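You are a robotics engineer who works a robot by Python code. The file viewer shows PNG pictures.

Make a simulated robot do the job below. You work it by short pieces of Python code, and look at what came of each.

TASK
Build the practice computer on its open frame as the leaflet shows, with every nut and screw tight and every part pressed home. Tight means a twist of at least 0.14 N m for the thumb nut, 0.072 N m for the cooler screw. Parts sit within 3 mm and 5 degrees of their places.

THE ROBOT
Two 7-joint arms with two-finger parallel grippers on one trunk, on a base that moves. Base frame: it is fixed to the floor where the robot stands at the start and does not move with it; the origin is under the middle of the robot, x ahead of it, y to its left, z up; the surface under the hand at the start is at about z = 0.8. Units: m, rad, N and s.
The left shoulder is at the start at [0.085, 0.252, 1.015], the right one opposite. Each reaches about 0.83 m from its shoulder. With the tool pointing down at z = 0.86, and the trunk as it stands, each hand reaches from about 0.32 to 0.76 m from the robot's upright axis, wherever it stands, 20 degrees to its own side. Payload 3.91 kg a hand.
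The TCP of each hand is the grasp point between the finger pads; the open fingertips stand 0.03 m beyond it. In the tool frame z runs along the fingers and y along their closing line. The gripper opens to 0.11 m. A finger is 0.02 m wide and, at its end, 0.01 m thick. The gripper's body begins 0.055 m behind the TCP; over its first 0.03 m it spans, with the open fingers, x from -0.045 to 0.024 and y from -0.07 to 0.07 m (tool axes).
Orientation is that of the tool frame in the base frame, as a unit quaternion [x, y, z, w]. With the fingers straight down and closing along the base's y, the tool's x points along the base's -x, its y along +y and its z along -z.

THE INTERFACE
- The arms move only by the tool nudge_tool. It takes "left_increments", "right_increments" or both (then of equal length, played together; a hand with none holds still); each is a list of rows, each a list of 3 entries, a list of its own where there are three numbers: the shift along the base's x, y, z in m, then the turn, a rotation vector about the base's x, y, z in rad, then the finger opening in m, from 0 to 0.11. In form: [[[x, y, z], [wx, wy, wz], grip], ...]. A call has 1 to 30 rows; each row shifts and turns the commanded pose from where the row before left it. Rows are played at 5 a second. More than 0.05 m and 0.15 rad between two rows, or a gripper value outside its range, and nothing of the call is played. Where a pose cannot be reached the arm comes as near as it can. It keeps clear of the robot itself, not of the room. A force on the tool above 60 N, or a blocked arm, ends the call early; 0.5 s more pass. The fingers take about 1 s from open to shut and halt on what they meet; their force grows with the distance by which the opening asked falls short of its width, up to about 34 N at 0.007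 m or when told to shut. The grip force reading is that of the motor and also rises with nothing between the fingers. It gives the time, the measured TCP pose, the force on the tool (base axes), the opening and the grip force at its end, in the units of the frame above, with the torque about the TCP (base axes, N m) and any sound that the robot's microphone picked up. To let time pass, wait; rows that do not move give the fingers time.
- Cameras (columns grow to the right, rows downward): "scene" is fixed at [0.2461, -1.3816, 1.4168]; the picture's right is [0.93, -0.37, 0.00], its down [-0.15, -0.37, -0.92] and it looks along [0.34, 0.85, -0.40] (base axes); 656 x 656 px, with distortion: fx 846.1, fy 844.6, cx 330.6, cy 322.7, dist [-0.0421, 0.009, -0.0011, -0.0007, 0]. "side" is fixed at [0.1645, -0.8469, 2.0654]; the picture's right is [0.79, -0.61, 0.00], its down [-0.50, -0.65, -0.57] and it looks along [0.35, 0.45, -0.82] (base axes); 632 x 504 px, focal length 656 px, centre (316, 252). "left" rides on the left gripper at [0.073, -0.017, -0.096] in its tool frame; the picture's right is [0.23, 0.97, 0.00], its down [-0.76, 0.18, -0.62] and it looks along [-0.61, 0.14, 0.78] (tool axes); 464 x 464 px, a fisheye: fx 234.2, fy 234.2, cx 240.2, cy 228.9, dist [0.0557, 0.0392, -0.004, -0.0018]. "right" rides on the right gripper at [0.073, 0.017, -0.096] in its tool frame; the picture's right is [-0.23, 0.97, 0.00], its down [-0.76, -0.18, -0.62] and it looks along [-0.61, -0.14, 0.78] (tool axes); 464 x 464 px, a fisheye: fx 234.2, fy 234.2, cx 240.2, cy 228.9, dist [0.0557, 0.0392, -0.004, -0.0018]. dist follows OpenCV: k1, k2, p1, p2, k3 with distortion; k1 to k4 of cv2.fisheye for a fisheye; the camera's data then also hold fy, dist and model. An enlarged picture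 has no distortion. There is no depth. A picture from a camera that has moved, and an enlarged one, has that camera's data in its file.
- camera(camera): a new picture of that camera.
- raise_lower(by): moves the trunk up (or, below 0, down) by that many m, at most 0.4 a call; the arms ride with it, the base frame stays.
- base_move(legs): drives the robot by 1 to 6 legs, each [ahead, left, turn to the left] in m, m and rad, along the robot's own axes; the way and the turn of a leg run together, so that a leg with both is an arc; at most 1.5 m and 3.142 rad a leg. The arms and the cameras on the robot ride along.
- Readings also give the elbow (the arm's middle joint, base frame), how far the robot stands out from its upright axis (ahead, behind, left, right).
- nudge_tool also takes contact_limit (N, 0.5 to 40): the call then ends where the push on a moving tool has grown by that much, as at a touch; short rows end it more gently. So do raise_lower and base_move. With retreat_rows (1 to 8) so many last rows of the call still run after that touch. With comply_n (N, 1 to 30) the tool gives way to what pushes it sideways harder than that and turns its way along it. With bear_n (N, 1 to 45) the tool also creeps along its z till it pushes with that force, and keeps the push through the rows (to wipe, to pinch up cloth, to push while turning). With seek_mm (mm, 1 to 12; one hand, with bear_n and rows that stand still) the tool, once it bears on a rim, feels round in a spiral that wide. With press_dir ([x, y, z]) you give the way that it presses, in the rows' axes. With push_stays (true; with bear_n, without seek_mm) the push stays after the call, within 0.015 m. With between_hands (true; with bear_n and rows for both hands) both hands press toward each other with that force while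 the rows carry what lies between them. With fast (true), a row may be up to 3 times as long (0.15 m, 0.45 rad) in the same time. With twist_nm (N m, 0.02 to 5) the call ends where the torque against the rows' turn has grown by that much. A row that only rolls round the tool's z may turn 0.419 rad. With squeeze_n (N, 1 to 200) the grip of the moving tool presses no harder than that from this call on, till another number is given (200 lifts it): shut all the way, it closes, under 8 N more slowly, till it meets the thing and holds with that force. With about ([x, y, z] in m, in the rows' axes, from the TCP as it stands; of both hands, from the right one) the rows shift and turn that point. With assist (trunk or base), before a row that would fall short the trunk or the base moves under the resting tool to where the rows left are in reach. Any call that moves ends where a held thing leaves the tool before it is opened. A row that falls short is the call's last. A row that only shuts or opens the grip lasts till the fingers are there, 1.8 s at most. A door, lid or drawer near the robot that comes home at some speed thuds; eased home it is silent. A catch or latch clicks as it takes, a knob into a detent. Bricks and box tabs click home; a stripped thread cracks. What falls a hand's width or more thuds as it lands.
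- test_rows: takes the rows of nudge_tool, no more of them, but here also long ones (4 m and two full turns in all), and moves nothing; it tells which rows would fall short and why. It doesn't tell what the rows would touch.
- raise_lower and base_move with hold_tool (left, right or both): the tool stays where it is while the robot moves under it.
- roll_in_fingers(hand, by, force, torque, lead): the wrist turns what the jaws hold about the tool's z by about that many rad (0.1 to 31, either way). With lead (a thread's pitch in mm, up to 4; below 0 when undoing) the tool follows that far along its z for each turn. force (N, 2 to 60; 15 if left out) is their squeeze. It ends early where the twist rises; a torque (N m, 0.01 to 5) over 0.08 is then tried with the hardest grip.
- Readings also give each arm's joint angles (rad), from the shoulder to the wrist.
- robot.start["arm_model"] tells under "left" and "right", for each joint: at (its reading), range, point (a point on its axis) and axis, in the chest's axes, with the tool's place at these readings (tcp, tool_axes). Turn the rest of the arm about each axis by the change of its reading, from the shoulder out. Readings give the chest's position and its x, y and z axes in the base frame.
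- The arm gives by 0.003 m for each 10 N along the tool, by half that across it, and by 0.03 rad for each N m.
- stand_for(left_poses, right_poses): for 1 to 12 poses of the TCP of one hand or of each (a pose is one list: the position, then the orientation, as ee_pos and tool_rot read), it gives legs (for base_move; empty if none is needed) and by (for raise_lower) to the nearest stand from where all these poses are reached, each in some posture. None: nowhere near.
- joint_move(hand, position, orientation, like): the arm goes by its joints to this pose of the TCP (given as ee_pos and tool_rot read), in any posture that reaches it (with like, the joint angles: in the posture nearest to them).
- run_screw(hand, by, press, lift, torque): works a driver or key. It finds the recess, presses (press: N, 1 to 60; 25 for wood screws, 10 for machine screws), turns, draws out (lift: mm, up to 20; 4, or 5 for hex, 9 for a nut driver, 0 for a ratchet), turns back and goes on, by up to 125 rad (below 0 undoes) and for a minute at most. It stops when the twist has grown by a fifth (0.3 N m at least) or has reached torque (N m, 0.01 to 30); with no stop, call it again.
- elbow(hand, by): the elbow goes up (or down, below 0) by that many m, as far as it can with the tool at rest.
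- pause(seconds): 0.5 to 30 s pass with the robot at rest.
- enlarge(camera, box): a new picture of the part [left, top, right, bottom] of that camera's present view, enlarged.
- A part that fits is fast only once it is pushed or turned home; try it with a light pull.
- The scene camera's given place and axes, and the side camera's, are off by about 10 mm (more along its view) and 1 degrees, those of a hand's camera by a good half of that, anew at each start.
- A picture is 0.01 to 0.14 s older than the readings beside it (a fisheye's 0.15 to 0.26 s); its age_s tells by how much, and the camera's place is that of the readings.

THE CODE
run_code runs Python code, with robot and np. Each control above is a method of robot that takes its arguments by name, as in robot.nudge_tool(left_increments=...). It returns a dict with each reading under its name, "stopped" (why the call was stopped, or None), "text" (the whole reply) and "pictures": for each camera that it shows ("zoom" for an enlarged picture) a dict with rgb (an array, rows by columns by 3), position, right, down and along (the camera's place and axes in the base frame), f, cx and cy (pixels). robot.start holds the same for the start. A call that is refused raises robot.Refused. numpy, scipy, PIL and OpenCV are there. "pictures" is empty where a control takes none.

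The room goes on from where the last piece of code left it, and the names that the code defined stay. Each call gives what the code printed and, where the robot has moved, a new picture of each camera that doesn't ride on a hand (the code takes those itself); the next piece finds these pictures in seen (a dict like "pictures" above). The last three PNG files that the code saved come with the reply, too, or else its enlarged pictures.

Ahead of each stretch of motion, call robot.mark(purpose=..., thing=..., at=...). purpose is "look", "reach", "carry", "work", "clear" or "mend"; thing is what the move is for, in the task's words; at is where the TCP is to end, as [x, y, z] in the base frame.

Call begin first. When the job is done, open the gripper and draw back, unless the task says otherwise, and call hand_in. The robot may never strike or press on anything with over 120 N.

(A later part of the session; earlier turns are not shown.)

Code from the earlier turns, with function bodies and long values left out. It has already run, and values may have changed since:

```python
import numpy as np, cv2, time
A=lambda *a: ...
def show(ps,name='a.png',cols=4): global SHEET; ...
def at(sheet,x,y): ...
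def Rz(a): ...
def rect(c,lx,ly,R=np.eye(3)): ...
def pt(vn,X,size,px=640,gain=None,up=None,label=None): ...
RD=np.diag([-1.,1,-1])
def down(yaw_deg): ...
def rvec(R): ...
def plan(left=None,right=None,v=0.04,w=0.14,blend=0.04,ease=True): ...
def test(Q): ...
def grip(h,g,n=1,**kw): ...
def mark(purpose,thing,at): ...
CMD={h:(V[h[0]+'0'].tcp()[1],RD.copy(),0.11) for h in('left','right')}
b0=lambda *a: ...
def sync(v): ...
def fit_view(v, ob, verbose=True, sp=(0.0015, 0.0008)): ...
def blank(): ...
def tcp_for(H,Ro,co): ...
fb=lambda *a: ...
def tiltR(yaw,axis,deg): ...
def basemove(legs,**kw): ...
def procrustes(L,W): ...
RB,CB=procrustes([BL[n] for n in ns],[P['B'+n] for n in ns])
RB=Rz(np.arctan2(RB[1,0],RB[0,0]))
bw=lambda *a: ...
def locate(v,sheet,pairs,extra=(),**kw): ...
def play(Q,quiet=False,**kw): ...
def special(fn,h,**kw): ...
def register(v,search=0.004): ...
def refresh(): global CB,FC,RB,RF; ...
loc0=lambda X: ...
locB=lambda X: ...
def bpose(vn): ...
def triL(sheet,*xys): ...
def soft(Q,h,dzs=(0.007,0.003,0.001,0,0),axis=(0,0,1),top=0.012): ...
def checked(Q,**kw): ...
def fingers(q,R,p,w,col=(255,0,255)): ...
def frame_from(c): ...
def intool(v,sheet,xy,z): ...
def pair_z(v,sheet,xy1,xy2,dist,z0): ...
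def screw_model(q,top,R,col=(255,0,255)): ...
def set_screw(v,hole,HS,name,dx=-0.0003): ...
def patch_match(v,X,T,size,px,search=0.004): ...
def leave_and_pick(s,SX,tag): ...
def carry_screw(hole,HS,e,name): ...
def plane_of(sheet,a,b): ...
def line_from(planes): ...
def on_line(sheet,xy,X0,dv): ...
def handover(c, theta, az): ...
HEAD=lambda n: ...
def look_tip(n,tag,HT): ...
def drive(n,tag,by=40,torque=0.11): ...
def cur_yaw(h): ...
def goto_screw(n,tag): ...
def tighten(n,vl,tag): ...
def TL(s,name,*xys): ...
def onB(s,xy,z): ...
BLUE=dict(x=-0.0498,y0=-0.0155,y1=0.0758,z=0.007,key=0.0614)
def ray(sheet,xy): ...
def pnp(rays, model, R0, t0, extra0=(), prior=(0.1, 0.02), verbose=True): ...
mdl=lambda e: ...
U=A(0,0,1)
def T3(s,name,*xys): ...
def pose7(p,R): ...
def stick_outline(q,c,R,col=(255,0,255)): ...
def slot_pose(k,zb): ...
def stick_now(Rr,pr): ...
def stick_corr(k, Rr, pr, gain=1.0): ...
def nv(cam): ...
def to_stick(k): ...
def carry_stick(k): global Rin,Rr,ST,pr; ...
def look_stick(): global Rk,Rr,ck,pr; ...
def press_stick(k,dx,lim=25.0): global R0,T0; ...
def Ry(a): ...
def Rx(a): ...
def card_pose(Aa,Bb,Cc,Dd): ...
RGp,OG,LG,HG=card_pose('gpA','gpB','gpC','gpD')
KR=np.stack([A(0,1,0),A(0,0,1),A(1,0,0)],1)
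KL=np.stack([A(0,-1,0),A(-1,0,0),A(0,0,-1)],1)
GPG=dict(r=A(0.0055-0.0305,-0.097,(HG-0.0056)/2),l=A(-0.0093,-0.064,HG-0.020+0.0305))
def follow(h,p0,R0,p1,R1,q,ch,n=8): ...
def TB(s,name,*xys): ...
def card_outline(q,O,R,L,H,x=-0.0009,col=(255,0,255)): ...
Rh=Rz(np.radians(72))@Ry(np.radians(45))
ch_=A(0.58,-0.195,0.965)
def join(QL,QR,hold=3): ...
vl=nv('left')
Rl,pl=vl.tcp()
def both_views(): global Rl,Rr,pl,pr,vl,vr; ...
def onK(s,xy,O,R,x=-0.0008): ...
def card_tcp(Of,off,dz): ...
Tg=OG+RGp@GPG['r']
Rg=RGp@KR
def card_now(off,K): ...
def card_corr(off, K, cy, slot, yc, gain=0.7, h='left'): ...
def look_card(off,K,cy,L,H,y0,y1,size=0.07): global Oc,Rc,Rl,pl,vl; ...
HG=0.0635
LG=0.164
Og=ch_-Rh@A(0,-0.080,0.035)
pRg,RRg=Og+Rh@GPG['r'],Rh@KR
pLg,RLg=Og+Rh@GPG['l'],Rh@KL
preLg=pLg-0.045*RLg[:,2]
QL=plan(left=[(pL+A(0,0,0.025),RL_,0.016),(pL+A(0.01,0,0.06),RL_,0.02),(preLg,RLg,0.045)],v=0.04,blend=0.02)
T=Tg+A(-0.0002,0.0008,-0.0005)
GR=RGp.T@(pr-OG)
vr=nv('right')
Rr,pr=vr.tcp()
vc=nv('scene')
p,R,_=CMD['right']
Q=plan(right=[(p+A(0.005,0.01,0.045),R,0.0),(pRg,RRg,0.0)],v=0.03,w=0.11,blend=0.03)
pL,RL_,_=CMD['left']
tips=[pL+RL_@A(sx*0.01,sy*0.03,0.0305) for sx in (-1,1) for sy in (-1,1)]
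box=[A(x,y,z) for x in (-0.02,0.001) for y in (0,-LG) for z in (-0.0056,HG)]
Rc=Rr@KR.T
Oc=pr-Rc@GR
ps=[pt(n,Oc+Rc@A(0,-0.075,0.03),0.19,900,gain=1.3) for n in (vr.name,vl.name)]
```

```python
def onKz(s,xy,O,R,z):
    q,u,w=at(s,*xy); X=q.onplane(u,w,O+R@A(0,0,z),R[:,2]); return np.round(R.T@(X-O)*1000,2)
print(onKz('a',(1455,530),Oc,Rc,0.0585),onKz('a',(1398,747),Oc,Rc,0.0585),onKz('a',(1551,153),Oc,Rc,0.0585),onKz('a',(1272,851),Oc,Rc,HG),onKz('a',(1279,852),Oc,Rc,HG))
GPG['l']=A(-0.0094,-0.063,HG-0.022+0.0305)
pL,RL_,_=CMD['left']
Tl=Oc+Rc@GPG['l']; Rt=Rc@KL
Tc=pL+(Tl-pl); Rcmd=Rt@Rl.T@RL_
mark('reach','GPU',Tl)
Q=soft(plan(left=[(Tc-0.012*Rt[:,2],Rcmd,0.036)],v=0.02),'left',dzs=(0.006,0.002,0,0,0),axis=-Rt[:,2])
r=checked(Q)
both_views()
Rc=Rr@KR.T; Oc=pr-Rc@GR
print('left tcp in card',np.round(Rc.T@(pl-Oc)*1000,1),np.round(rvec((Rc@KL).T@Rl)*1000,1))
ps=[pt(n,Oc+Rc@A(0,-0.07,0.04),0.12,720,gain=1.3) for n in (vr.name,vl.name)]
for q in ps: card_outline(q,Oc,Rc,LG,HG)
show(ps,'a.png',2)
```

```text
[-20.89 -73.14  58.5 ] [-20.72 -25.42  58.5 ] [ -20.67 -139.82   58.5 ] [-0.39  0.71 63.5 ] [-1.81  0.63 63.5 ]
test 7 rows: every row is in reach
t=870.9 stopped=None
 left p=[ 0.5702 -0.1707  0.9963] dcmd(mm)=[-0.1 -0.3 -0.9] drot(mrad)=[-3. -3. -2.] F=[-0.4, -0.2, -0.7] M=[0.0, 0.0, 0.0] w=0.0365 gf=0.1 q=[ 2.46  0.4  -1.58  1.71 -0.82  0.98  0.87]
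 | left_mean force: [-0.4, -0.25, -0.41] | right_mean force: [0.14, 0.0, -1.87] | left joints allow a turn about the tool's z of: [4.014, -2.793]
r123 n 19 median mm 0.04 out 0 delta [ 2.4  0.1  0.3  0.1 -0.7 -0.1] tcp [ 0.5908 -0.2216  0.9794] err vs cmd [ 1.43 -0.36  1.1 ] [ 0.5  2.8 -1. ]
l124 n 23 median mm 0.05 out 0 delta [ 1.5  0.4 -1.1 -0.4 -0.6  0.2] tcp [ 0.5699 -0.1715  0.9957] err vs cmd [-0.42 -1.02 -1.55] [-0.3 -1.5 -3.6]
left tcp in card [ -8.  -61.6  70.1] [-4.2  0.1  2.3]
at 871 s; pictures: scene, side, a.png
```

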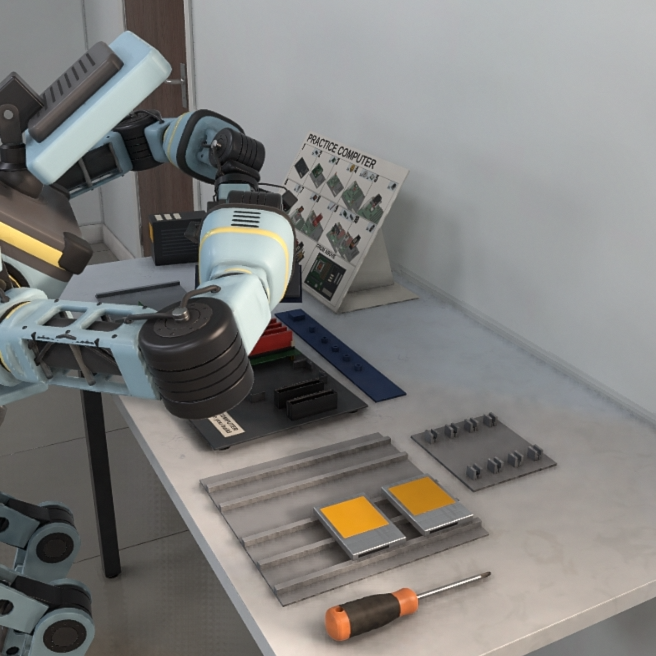

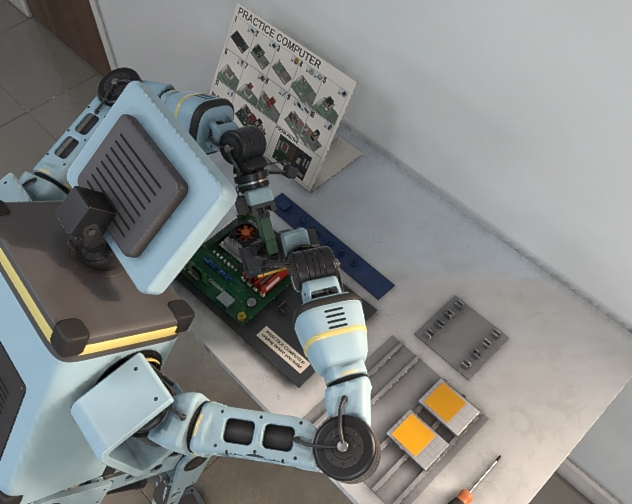

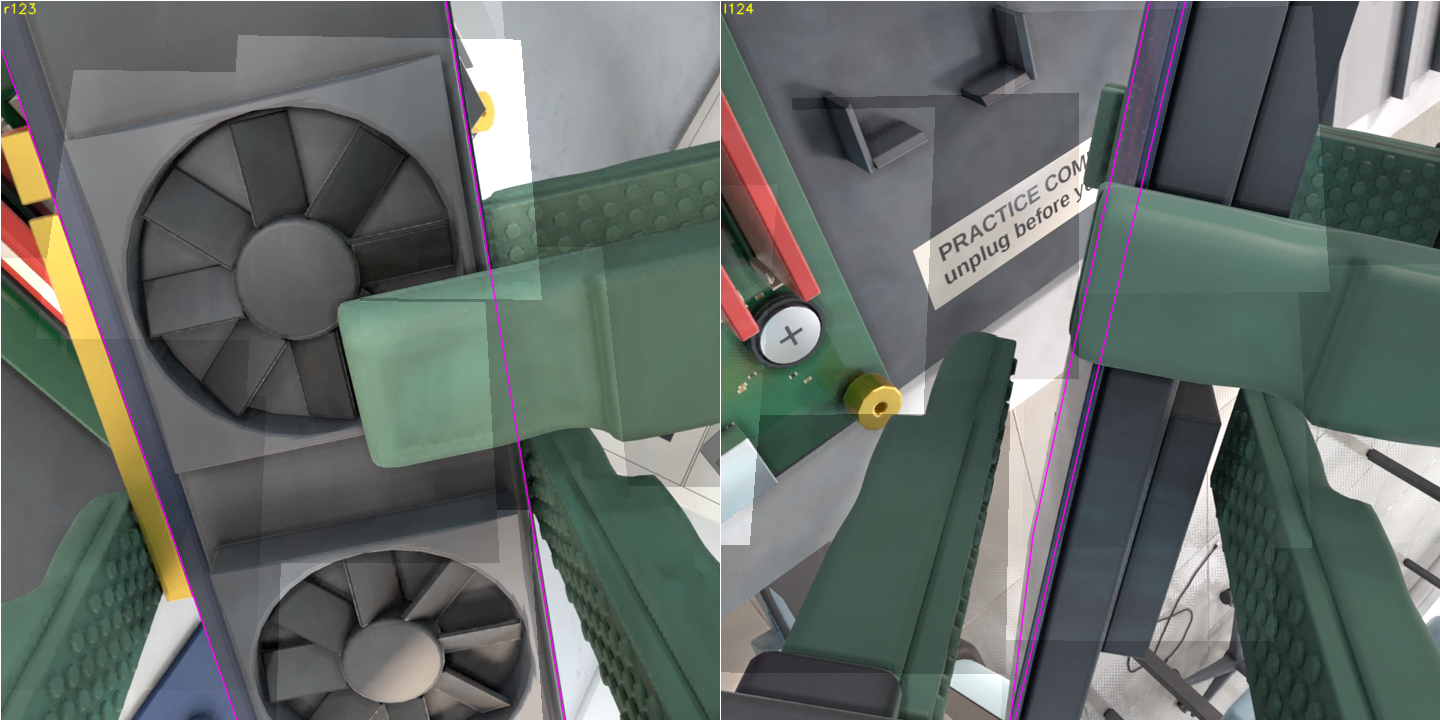

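```python
pL,RL_,_=CMD['left']
pn=pL+Rc@A(-0.0021,-0.0006,0.0004)
r=play({'left':[(pn,RL_,0.03),(pn,RL_,0.027)]})
r=grip('left',0.0)
if 0.017<r['left_width']<0.022:
    mark('clear','GPU',CMD['right'][0]-0.05*CMD['right'][1][:,2])
    r=grip('right',0.088)
both_views()
GL=A(-0.0097,-0.0622,0.0705)
Oc,Rc=card_now(GL,KL)
ps=[pt(n,Oc+Rc@A(0,-0.075,0.03),0.21,900,gain=1.3) for n in (vr.name,vl.name)]
for q in ps: card_outline(q,Oc,Rc,LG,HG)
show(ps,'a.png',2)
```

```text
t=871.4 stopped=None
 left p=[ 0.5716 -0.1724  0.9989] dcmd(mm)=[ 1.1 -0.6 -0.1] drot(mrad)=[-3. -3. -2.] F=[-0.4, -0.3, -0.5] M=[-0.02, 0.02, -0.01] w=0.0273 gf=0.0 q=[ 2.47  0.39 -1.58  1.7  -0.82  0.98  0.87]
 | left joints allow a turn about the tool's z of: [4.014, -2.793]
t=872.0 stopped=None
 left p=[ 0.5716 -0.1724  0.999 ] dcmd(mm)=[ 1.1 -0.6  0. ] drot(mrad)=[-3. -3. -2.] F=[-0.2, -0.5, 0.0] M=[-0.01, -0.01, -0.04] w=0.0200 gf=34.3 q=[ 2.47  0.39 -1.58  1.7  -0.82  0.98  0.87]
 | left_mean force: [0.08, -0.23, 0.51] | right_mean force: [0.24, 0.31, -2.14] | left joints allow a turn about the tool's z of: [4.014, -2.793]
t=872.6 stopped=None
 right p=[ 0.5904 -0.2209  0.9798] dcmd(mm)=[1.  0.3 1.5] drot(mrad)=[-2.  3. -2.] F=[-0.4, -0.1, -0.4] M=[-0.02, 0.02, -0.03] w=0.0885 gf=0.0 q=[ 2.38  0.98 -1.48  2.14  1.87 -0.95  1.48]
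 | left_mean force: [0.11, -0.03, 0.24] | right_mean force: [-0.13, 0.14, -1.06] | right joints allow a turn about the tool's z of: [1.571, -4.538]
r125 n 19 median mm 0.05 out 0 delta [ 1.9 -0.1 -0.8  0.4 -1.  -0.1] tcp [ 0.5906 -0.2223  0.9795] err vs cmd [ 1.22 -1.11  1.17] [ 0.5  1.8 -1.8]
l126 n 27 median mm 0.05 out 0 delta [ 1.   0.3 -1.6 -0.1 -0.4  0.9] tcp [ 0.5707 -0.1728  0.9965] err vs cmd [ 0.22 -1.07 -2.52] [ 2.7 -0.3 -3.1]
at 873 s; pictures: scene, side, a.png
```

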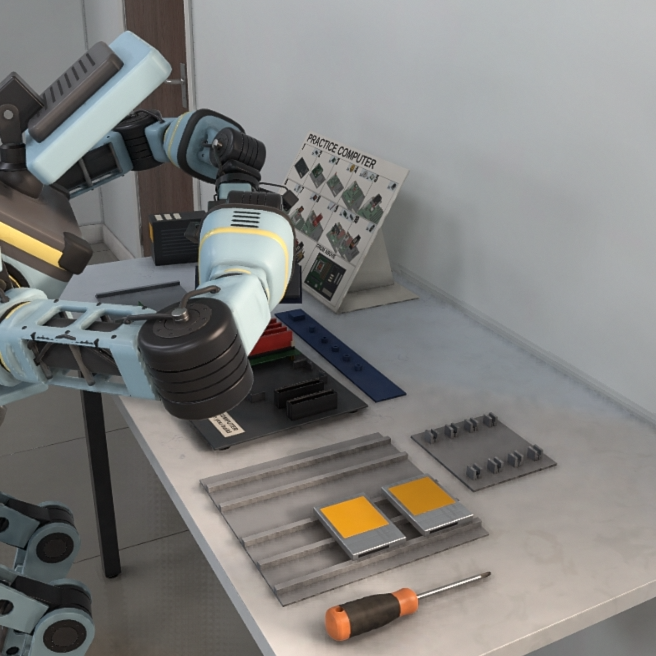

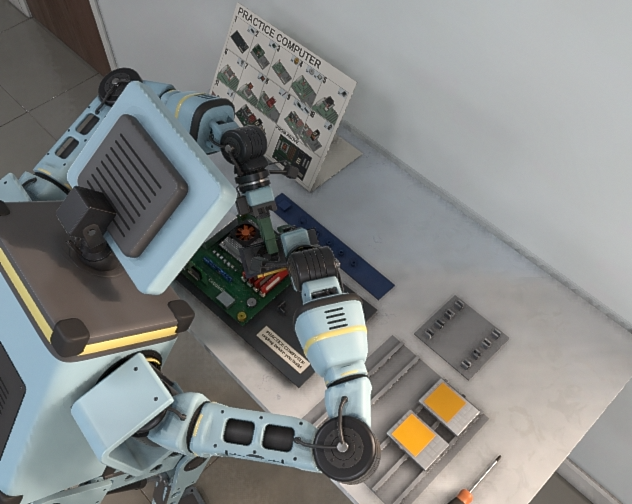

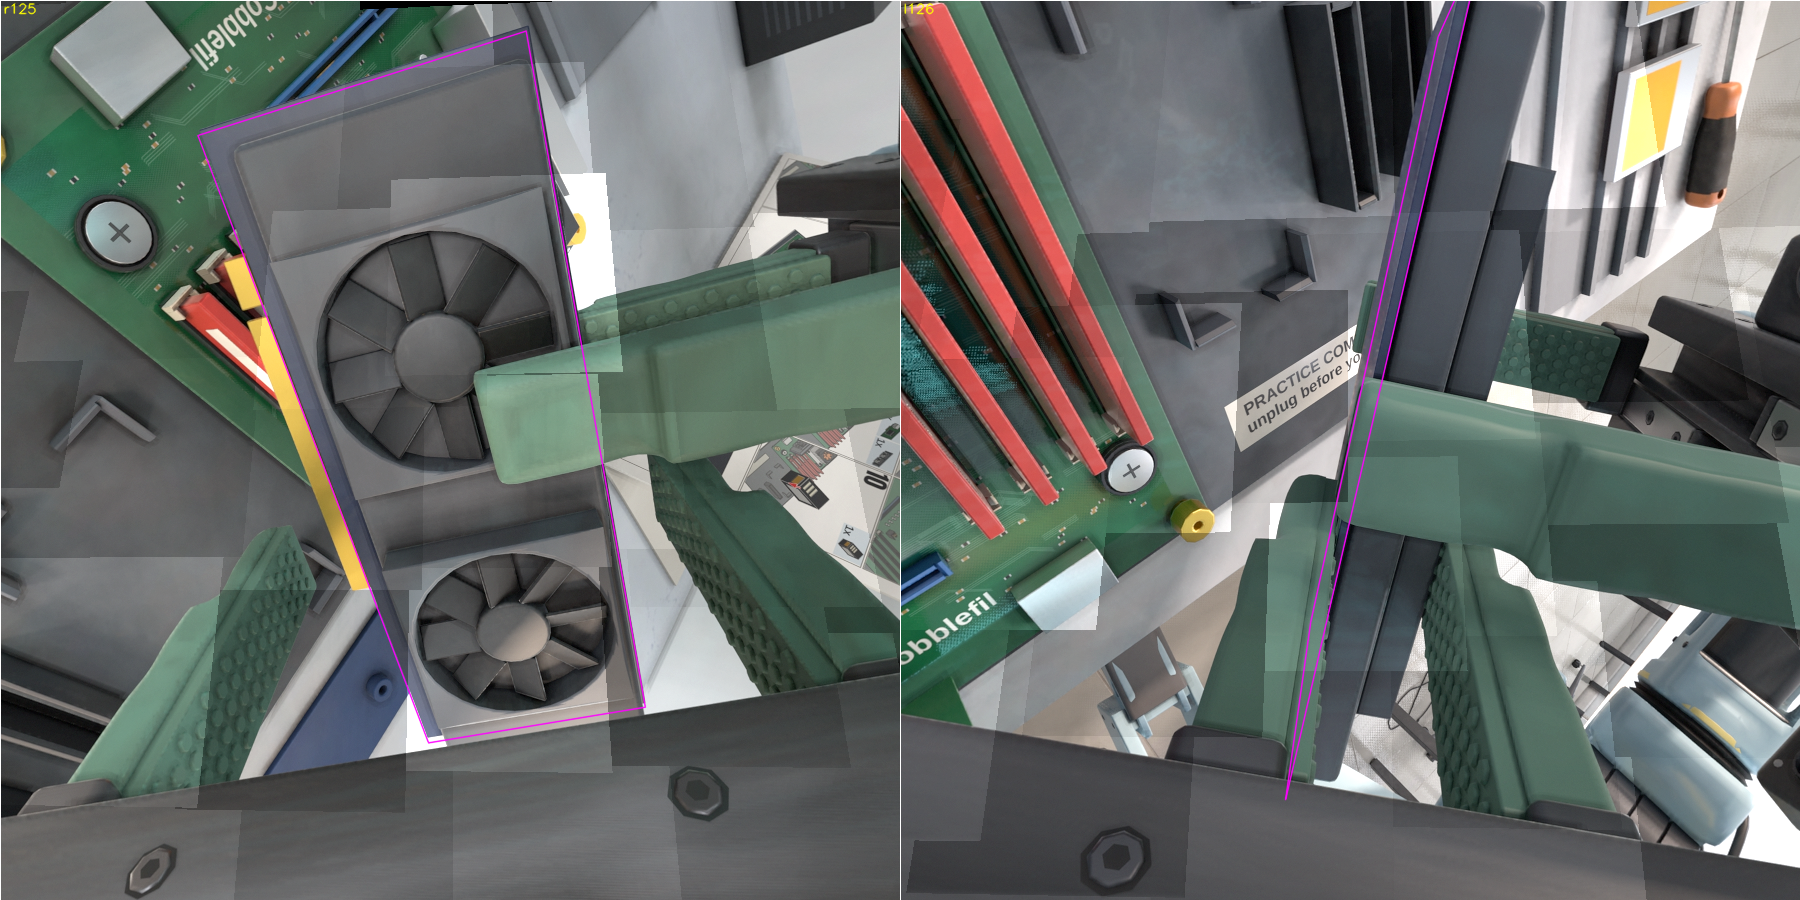

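```python
pts=[(0,0),(0,HG),(-0.0236,-0.003),(-0.036,-0.003),(-0.1088,-0.003),(-LG,0)]
ps=[pt(vr.name,Oc+Rc@A(-0.0008,y,z),0.02,400,gain=1.6,up=Rc[:,2]) for y,z in pts]
ps+=[pt(vl.name,Oc+Rc@A(0,y,z),0.025,400,gain=2,up=Rc[:,1]) for y,z in [(-LG,HG),(-LG,0)]]
for q in ps[:6]: card_outline(q,Oc,Rc,LG,HG,x=-0.0008)
for q in ps[6:]: q.dots([Oc+Rc@A(x,-LG,z) for x in (-0.0008,0.0008) for z in (0,HG)])
show(ps,'a.png',4)
```

```text
at 873 s; pictures: a.png
```

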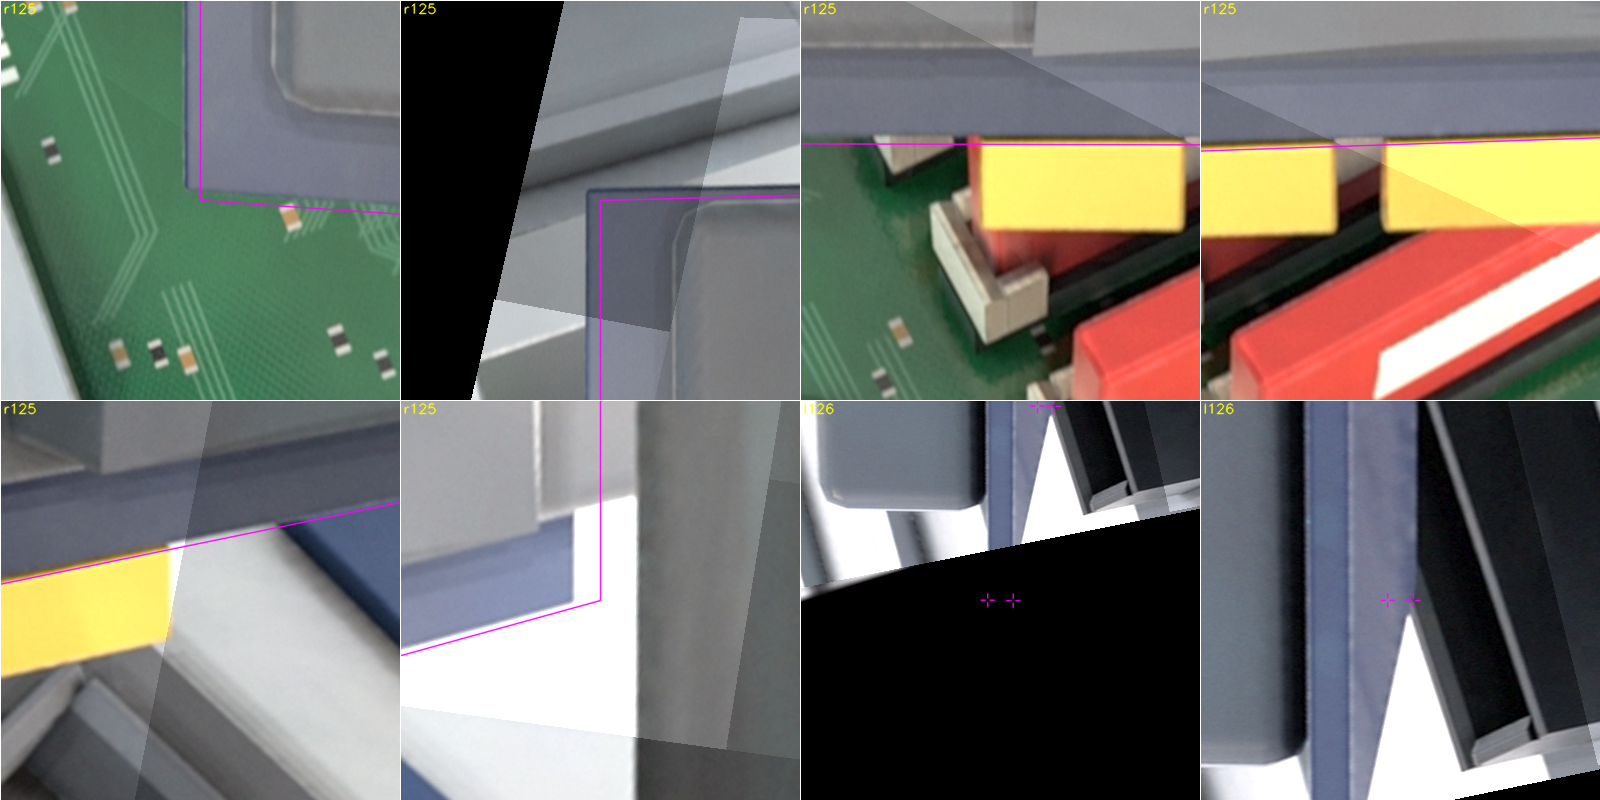

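```python
K=[onK('a',xy,Oc,Rc) for xy in [(186,187),(587,191),(984,229),(1336,233),(1386,232),(169,637),(574,601)]]
for k in K: print(k)
tilt=(K[0][2]-K[6][2])/(K[0][1]-K[6][1]); print('tilt',tilt)
CY=(K[2][1]+K[5][1])/2000; print('conn centre',CY,'notch',(K[3][1]+K[4][1])/2-CY*1000,'key',(BLUE['key']-0.03015)*1000)
KLg=Rx(-tilt)@KL
# same connector centre in the rotated card frame
Xc=Oc+Rc@A(0,CY,(K[2][2]+K[5][2])/2000); Rc2=Rl@KLg.T
GL2=Rc2.T@(pl-Xc)+A(0,CY,-0.005); print(GL2)
Rts=RB@KLg
def gpu_tcp(z): return bw(BLUE['x'],0.03015,z)+RB@(GL2-A(0,CY,-0.005))
pR,RR_,_=CMD['right']; pL,RL_,_=CMD['left']
WAITR2=A(0.60,-0.50,0.97)
QR=plan(right=[(pR-0.055*RR_[:,2],RR_,0.088),(WAITR2,down(-84),0.09)],v=0.04,w=0.14,blend=0.03)['right']
hovL=gpu_tcp(0.013)
QL=plan(left=[(hovL+A(0.0,0,0.068),Rts,0.0),(hovL+A(0,0,0.012),Rts,0.0)],v=0.025,w=0.11,blend=0.012)
QL=soft(QL,'left',dzs=(0.007,0.003,0.001,0,0,0))['left']
n=max(len(QR),len(QL)+4)
Q={'left':[CMD['left']]*4+QL+[QL[-1]]*(n-4-len(QL)),'right':QR+[QR[-1]]*(n-len(QR))}
print(n,test(Q)['text'][:600]); blank()
for p_,R_,g in QL: 
    Rc_=R_@KLg.T; O_=p_-Rc_@GL2; L_=np.array([(O_+Rc_@b-CB)@RB for b in box])*1000; print(np.round(p_,3),'local min',np.round(L_.min(0)),'max',np.round(L_.max(0)))
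```

```text
[-0.8   0.71  0.64]
[-0.8   0.66 63.97]
[ -0.8  -22.8   -4.57]
[ -0.8  -32.78  -4.66]
[ -0.8  -35.29  -4.71]
[  -0.8  -106.93   -4.59]
[  -0.8  -162.06    0.32]
tilt 0.001965964244025312
conn centre -0.064865 notch 30.830000000000013 key 31.25
[-0.0097 -0.0621  0.0701]
test 26 rows: every row is in reach
26 every row is in reach
[ 0.568 -0.168  0.998] local min [ -75. -182.  110.] max [ 99. -47. 176.]
[ 0.562 -0.162  0.997] local min [ -78. -177.  105.] max [ 91. -35. 177.]
[ 0.555 -0.153  0.996] local min [ -82. -170.  100.] max [ 81. -21. 177.]
[ 0.548 -0.145  0.995] local min [ -84. -163.   95.] max [ 71.  -8. 177.]
[ 0.541 -0.137  0.993] local min [ -86. -155.   91.] max [ 59.   5. 177.]
[ 0.534 -0.128  0.992] local min [ -86. -147.   87.] max [ 47.  18. 176.]
[ 0.527 -0.12   0.99 ] local min [ -86. -138.   84.] max [ 35.  31. 174.]
[ 0.519 -0.111  0.989] local min [ -85. -128.   82.] max [ 22.  42. 171.]
[ 0.512 -0.103  0.988] local min [ -83. -118.   80.] max [  9.  54. 168.]
[ 0.505 -0.095  0.986] local min [ -81. -107.   79.] max [ -5.  65. 165.]
[ 0.498 -0.086  0.985] local min [-78. -96.  79.] max [-19.  75. 160.]
[ 0.491 -0.078  0.983] local min [-74. -84.  79.] max [-33.  85. 156.]
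[ 0.484 -0.07   0.979] local min [-70. -71.  77.] max [-47.  94. 148.]
[ 0.483 -0.068  0.955] local min [-70. -69.  54.] max [-49.  95. 123.]
[ 0.483 -0.068  0.936] local min [-70. -69.  34.] max [-49.  95. 103.]
[ 0.483 -0.068  0.926] local min [-70. -69.  24.] max [-49.  95.  94.]
[ 0.483 -0.068  0.921] local min [-70. -69.  19.] max [-49.  95.  89.]
[ 0.483 -0.068  0.917] local min [-70. -69.  15.] max [-49.  95.  84.]
[ 0.483 -0.068  0.915] local min [-70. -69.  13.] max [-49.  95.  82.]
[ 0.483 -0.068  0.914] local min [-70. -69.  12.] max [-49.  95.  82.]
[ 0.483 -0.068  0.914] local min [-70. -69.  12.] max [-49.  95.  82.]
[ 0.483 -0.068  0.914] local min [-70. -69.  12.] max [-49.  95.  82.]
at 873 s; pictures: scene, side, z.png
```

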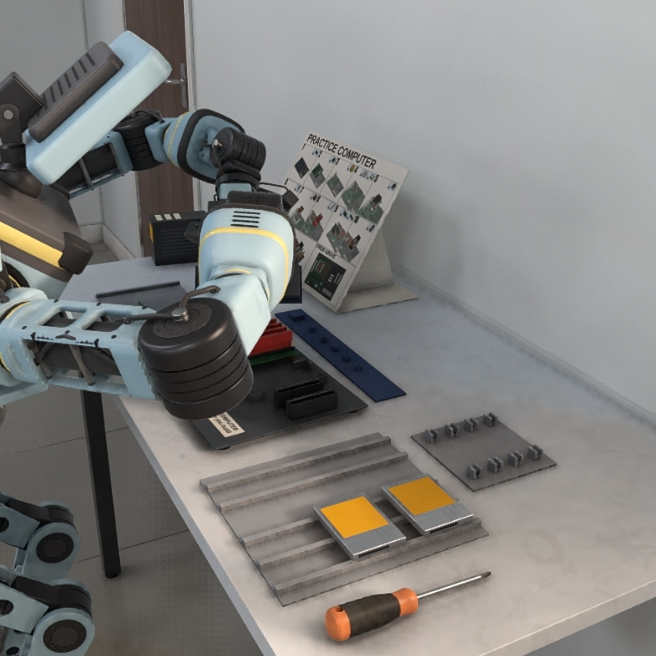

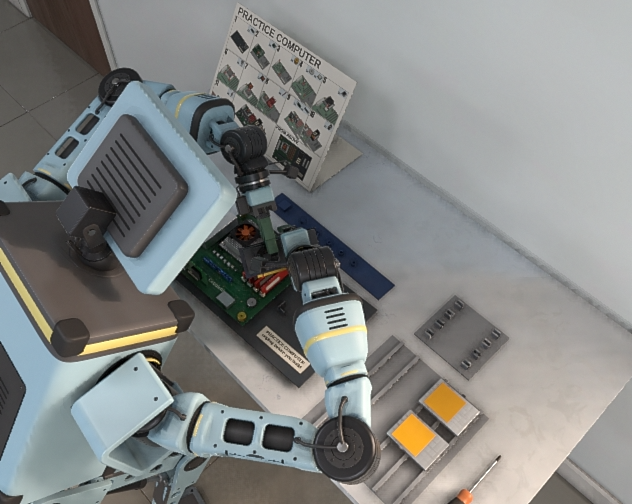

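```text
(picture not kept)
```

```python
mark('carry','GPU',gpu_tcp(0.002))
r=play(Q)
look_card(GL2,KLg,CY,0.1628,HG,CY+0.0421,CY-0.0421,size=0.09)
```

```text
t=877.9 stopped=None
 left p=[ 0.4851 -0.0673  0.9132] dcmd(mm)=[ 2.2  0.9 -0.7] drot(mrad)=[3. 5. 1.] F=[0.2, 0.3, -0.3] M=[0.01, 0.01, -0.01] w=0.0200 gf=34.3 q=[ 2.59  0.37 -1.67  2.12 -1.21  1.42  0.3 ]
 right p=[ 0.6023 -0.501   0.9698] dcmd(mm)=[ 2.3 -1.  -0.2] drot(mrad)=[-1. -1.  0.] F=[0.0, 0.7, 0.4] M=[0.01, 0.0, 0.0] w=0.0905 gf=0.1 q=[ 2.62  1.17 -1.68  1.79  1.8  -1.82  2.1 ]
 | left_mean force: [-0.19, -0.73, 0.21] | right_mean force: [0.04, 0.14, 0.03] | left joints allow a turn about the tool's z of: [3.316, -2.793] | right joints allow a turn about the tool's z of: [0.873, -5.061]
l127 n 9 median mm 0.03 out 0 delta [-0.3  0.1  0.7 -0.3  0.4  0.6] tcp [ 0.4846 -0.0676  0.9124] err vs cmd [ 1.66  0.65 -1.48] [2.7 5.5 1.2]
connector centre local [-48.43  30.81  11.46] rot [3.6 5.  1.2]
at 878 s; pictures: scene, side, a.png
```

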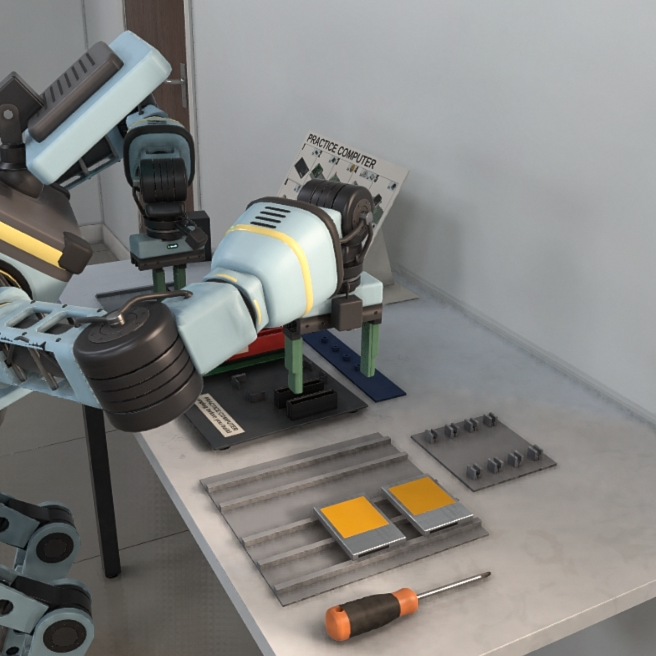

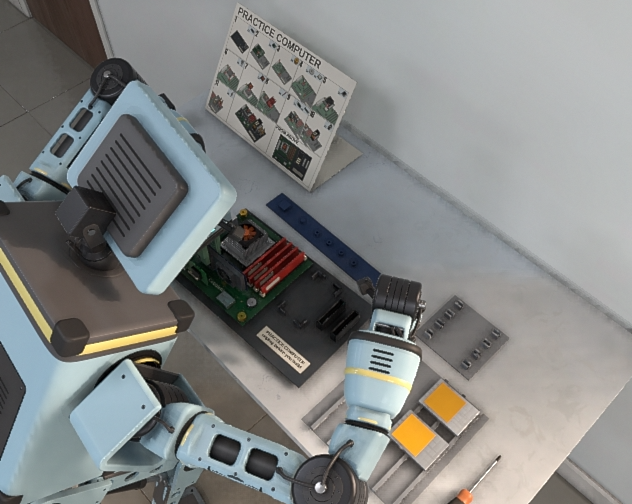

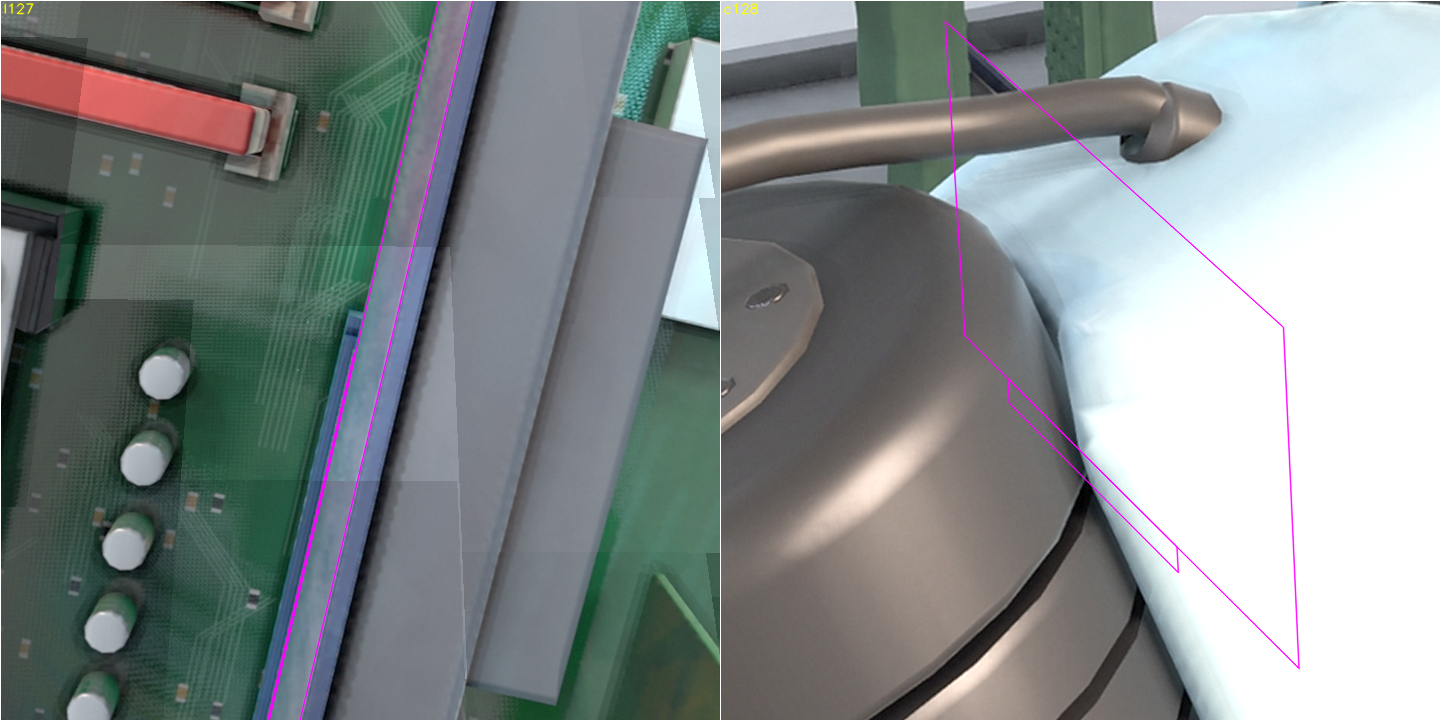

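```python
T0,R0=card_corr(GL2,KLg,CY,BLUE,0.03015,gain=0.6)
T0=T0+RB@A(0.0004,-0.0003,0)
r=play({'left':[(T0+A(0,0,z),R0,0.0) for z in (0.0102,0.009,0.0086,0.0086,0.0086)]})
look_card(GL2,KLg,CY,0.1628,HG,CY+0.0421,CY-0.0421,size=0.05)
```

```text
t=879.0 stopped=None
 left p=[ 0.4833 -0.0678  0.9106] dcmd(mm)=[ 1.4  1.4 -0.4] drot(mrad)=[1. 1. 3.] F=[0.2, 0.2, -0.4] M=[0.01, -0.03, 0.01] w=0.0200 gf=34.3 q=[ 2.59  0.36 -1.68  2.13 -1.23  1.41  0.31]
 | left_mean force: [-0.45, 0.1, 0.05] | right_mean force: [-0.24, 0.24, 0.25] | left joints allow a turn about the tool's z of: [3.316, -2.793]
l129 n 9 median mm 0.03 out 0 delta [-0.2  0.1 -0.3 -0.4  0.4  0.5] tcp [ 0.4826 -0.0689  0.9103] err vs cmd [ 0.69  0.28 -0.69] [1.6 1.  2.2]
connector centre local [-50.1   29.51   9.44] rot [-0.4 -2.3  1.5]
at 879 s; pictures: scene, side, a.png
```

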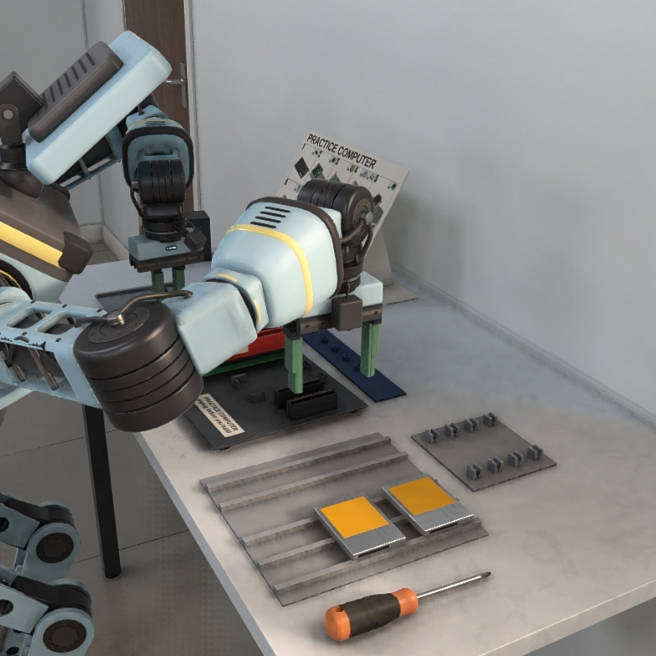

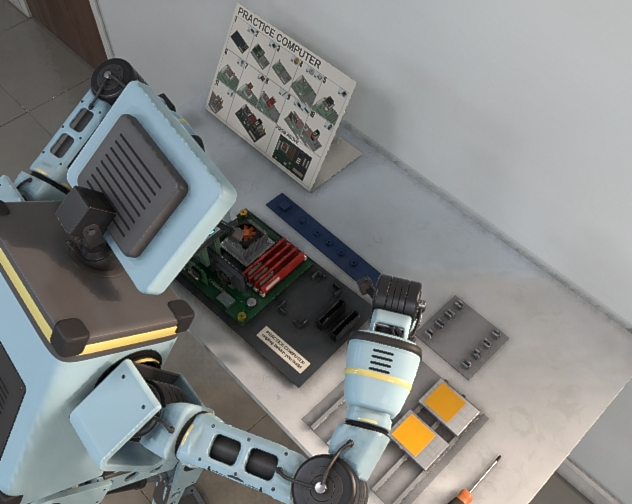

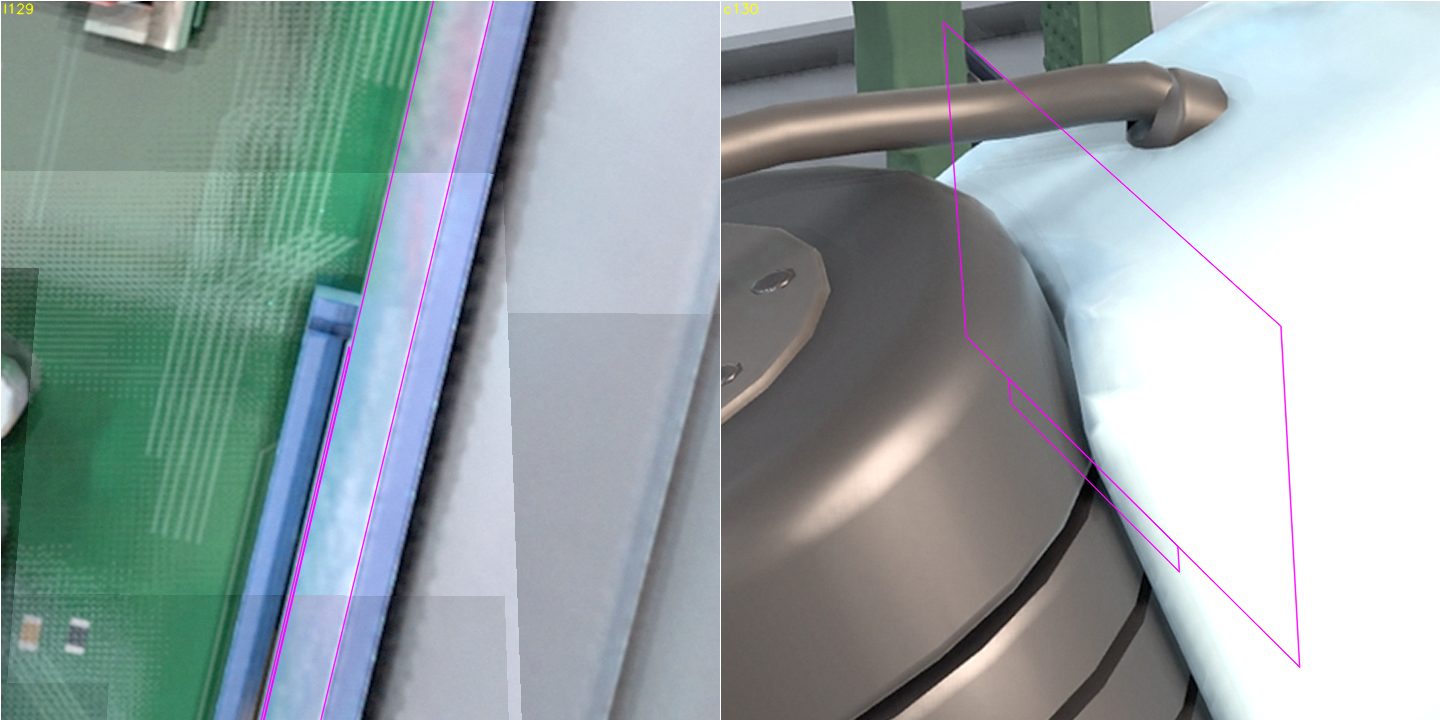

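```python
T0,R0=card_corr(GL2,KLg,CY,BLUE,0.0303,gain=0.5)
T0=T0+RB@A(-0.0002,0.0,0)
mark('work','GPU',T0+A(0,0,0.002))
r=play({'left':[(T0+A(0,0,z),R0,0.0) for z in (0.0085,0.0075,0.006,0.0045,0.003,0.001,-0.001,-0.003,-0.005,-0.007)]},contact_limit=14.0)
look_card(GL2,KLg,CY,0.1628,HG,CY+0.0421,CY-0.0421,size=0.05)
```

```text
t=881.3 stopped=stopped in row 9 (left hand): the force on the tool changed by as much as was asked; the commanded pose now lies on the row's line, as far along as the tool got
 left p=[ 0.4838 -0.0683  0.9033] dcmd(mm)=[ 1.9  0.1 -0. ] drot(mrad)=[-1.  4.  4.] F=[-0.1, 0.4, -0.2] M=[0.0, -0.01, 0.02] w=0.0200 gf=33.7 q=[ 2.57  0.37 -1.68  2.14 -1.24  1.4   0.31]
 | left joints allow a turn about the tool's z of: [3.316, -2.793] | heard: snap | stopped in row 9 (left hand): the force on the tool changed by as much as was asked; the commanded pose now lies on the row's line, as far along as the tool got
l131 n 10 median mm 0.03 out 0 delta [ 0.2 -0.   0.2 -0.2  0.7  0.6] tcp [ 0.4828 -0.0678  0.9036] err vs cmd [0.9  0.55 0.3 ] [-0.5  2.9  3.7]
connector centre local [-49.91  30.41   2.74] rot [-2.   1.1  2.2]
at 881 s; pictures: scene, side, a.png
```

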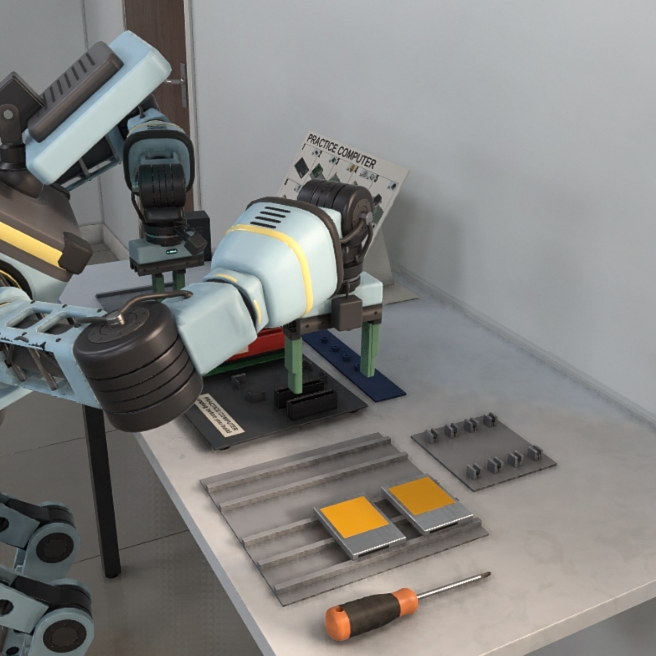

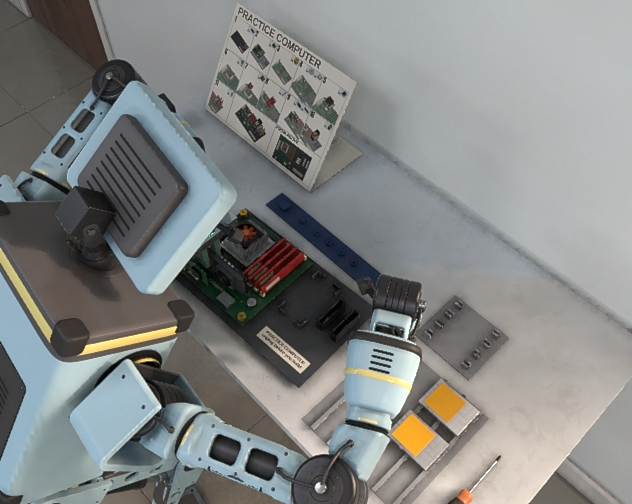

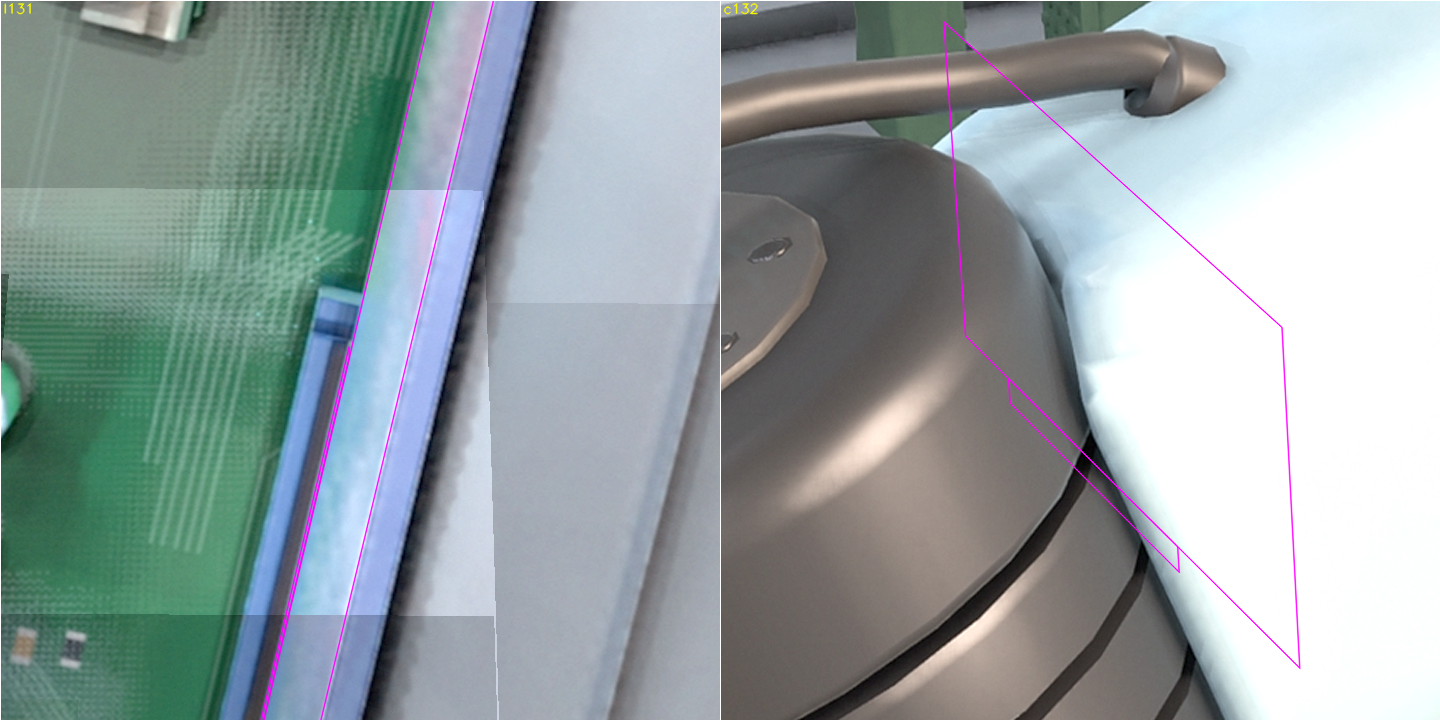

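```python
PS0=A(0.6025,0.4085,0.8995)
ps=[pt(n,PS0-A(0,0,0.05),0.22,600,gain=2,up=U) for n in ('c120','c69','l5')]
for q in ps: q.line(rect(PS0,0.125,0.062,Rz(np.radians(-3))))
show(ps,'a.png',3)
PST=bw(0.0391,-0.17005,-0.0136)
pL,RL_,_=CMD['left']
for tl in (0,15,25):
    Rtl=Ry(-np.radians(tl))
    Rp=Rz(np.radians(-3))@Rtl@RD; Rq=RB@Rtl@RD
    Tp=PS0+A(0,0,-0.022)-Rp[:,2]*0.012; Tq=PST+A(0,0,0.078)-Rq[:,2]*0.012
    Q=plan(left=[(pL+A(0,0,0.05),RL_,0.03),(Tp+A(0,0,0.07),Rp,0.09),(Tp,Rp,0.09),(Tp+A(0,0,0.12),Rp,0.09),(Tq+A(0,0,0.11),Rq,0.09),(Tq,Rq,0.09)],v=0.12,w=0.4,blend=0.01,ease=False)
    print(tl,np.round(Rp[:,2],2),len(Q['left']),test(Q)['text'][:500])
```

```text
test 14 rows: left hand would fall short: row 13, 14 (row 13: the arm would meet the robot's body; short by 0.026 m and 0.0 rad; the last pose is in reach with the trunk moved by 0.05 m; with assist the robot looks for a place from which the rows are in reach)
0 [ 0.  0. -1.] 14 left hand would fall short: row 13, 14 (row 13: the arm would meet the robot's body; short by 0.026 m and 0.0 rad; the last pose is in reach with the trunk moved by 0.05 m; with assist the robot looks for a place from which the rows are in reach)
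test 14 rows: left hand would fall short: row 13, 14 (row 13: the arm would meet the robot's body; short by 0.014 m and 0.0 rad; the last pose is in reach with the trunk moved by 0.05 m; with assist the robot looks for a place from which the rows are in reach)
15 [ 0.26 -0.01 -0.97] 14 left hand would fall short: row 13, 14 (row 13: the arm would meet the robot's body; short by 0.014 m and 0.0 rad; the last pose is in reach with the trunk moved by 0.05 m; with assist the robot looks for a place from which the rows are in reach)
test 14 rows: left hand would fall short: row 13, 14 (row 13: the arm would meet the robot's body; short by 0.009 m and 0.0 rad; the last pose is in reach with the trunk moved by 0.05 m; with assist the robot looks for a place from which the rows are in reach)
25 [ 0.42 -0.02 -0.91] 14 left hand would fall short: row 13, 14 (row 13: the arm would meet the robot's body; short by 0.009 m and 0.0 rad; the last pose is in reach with the trunk moved by 0.05 m; with assist the robot looks for a place from which the rows are in reach)
at 881 s; pictures: scene, side, a.png
```

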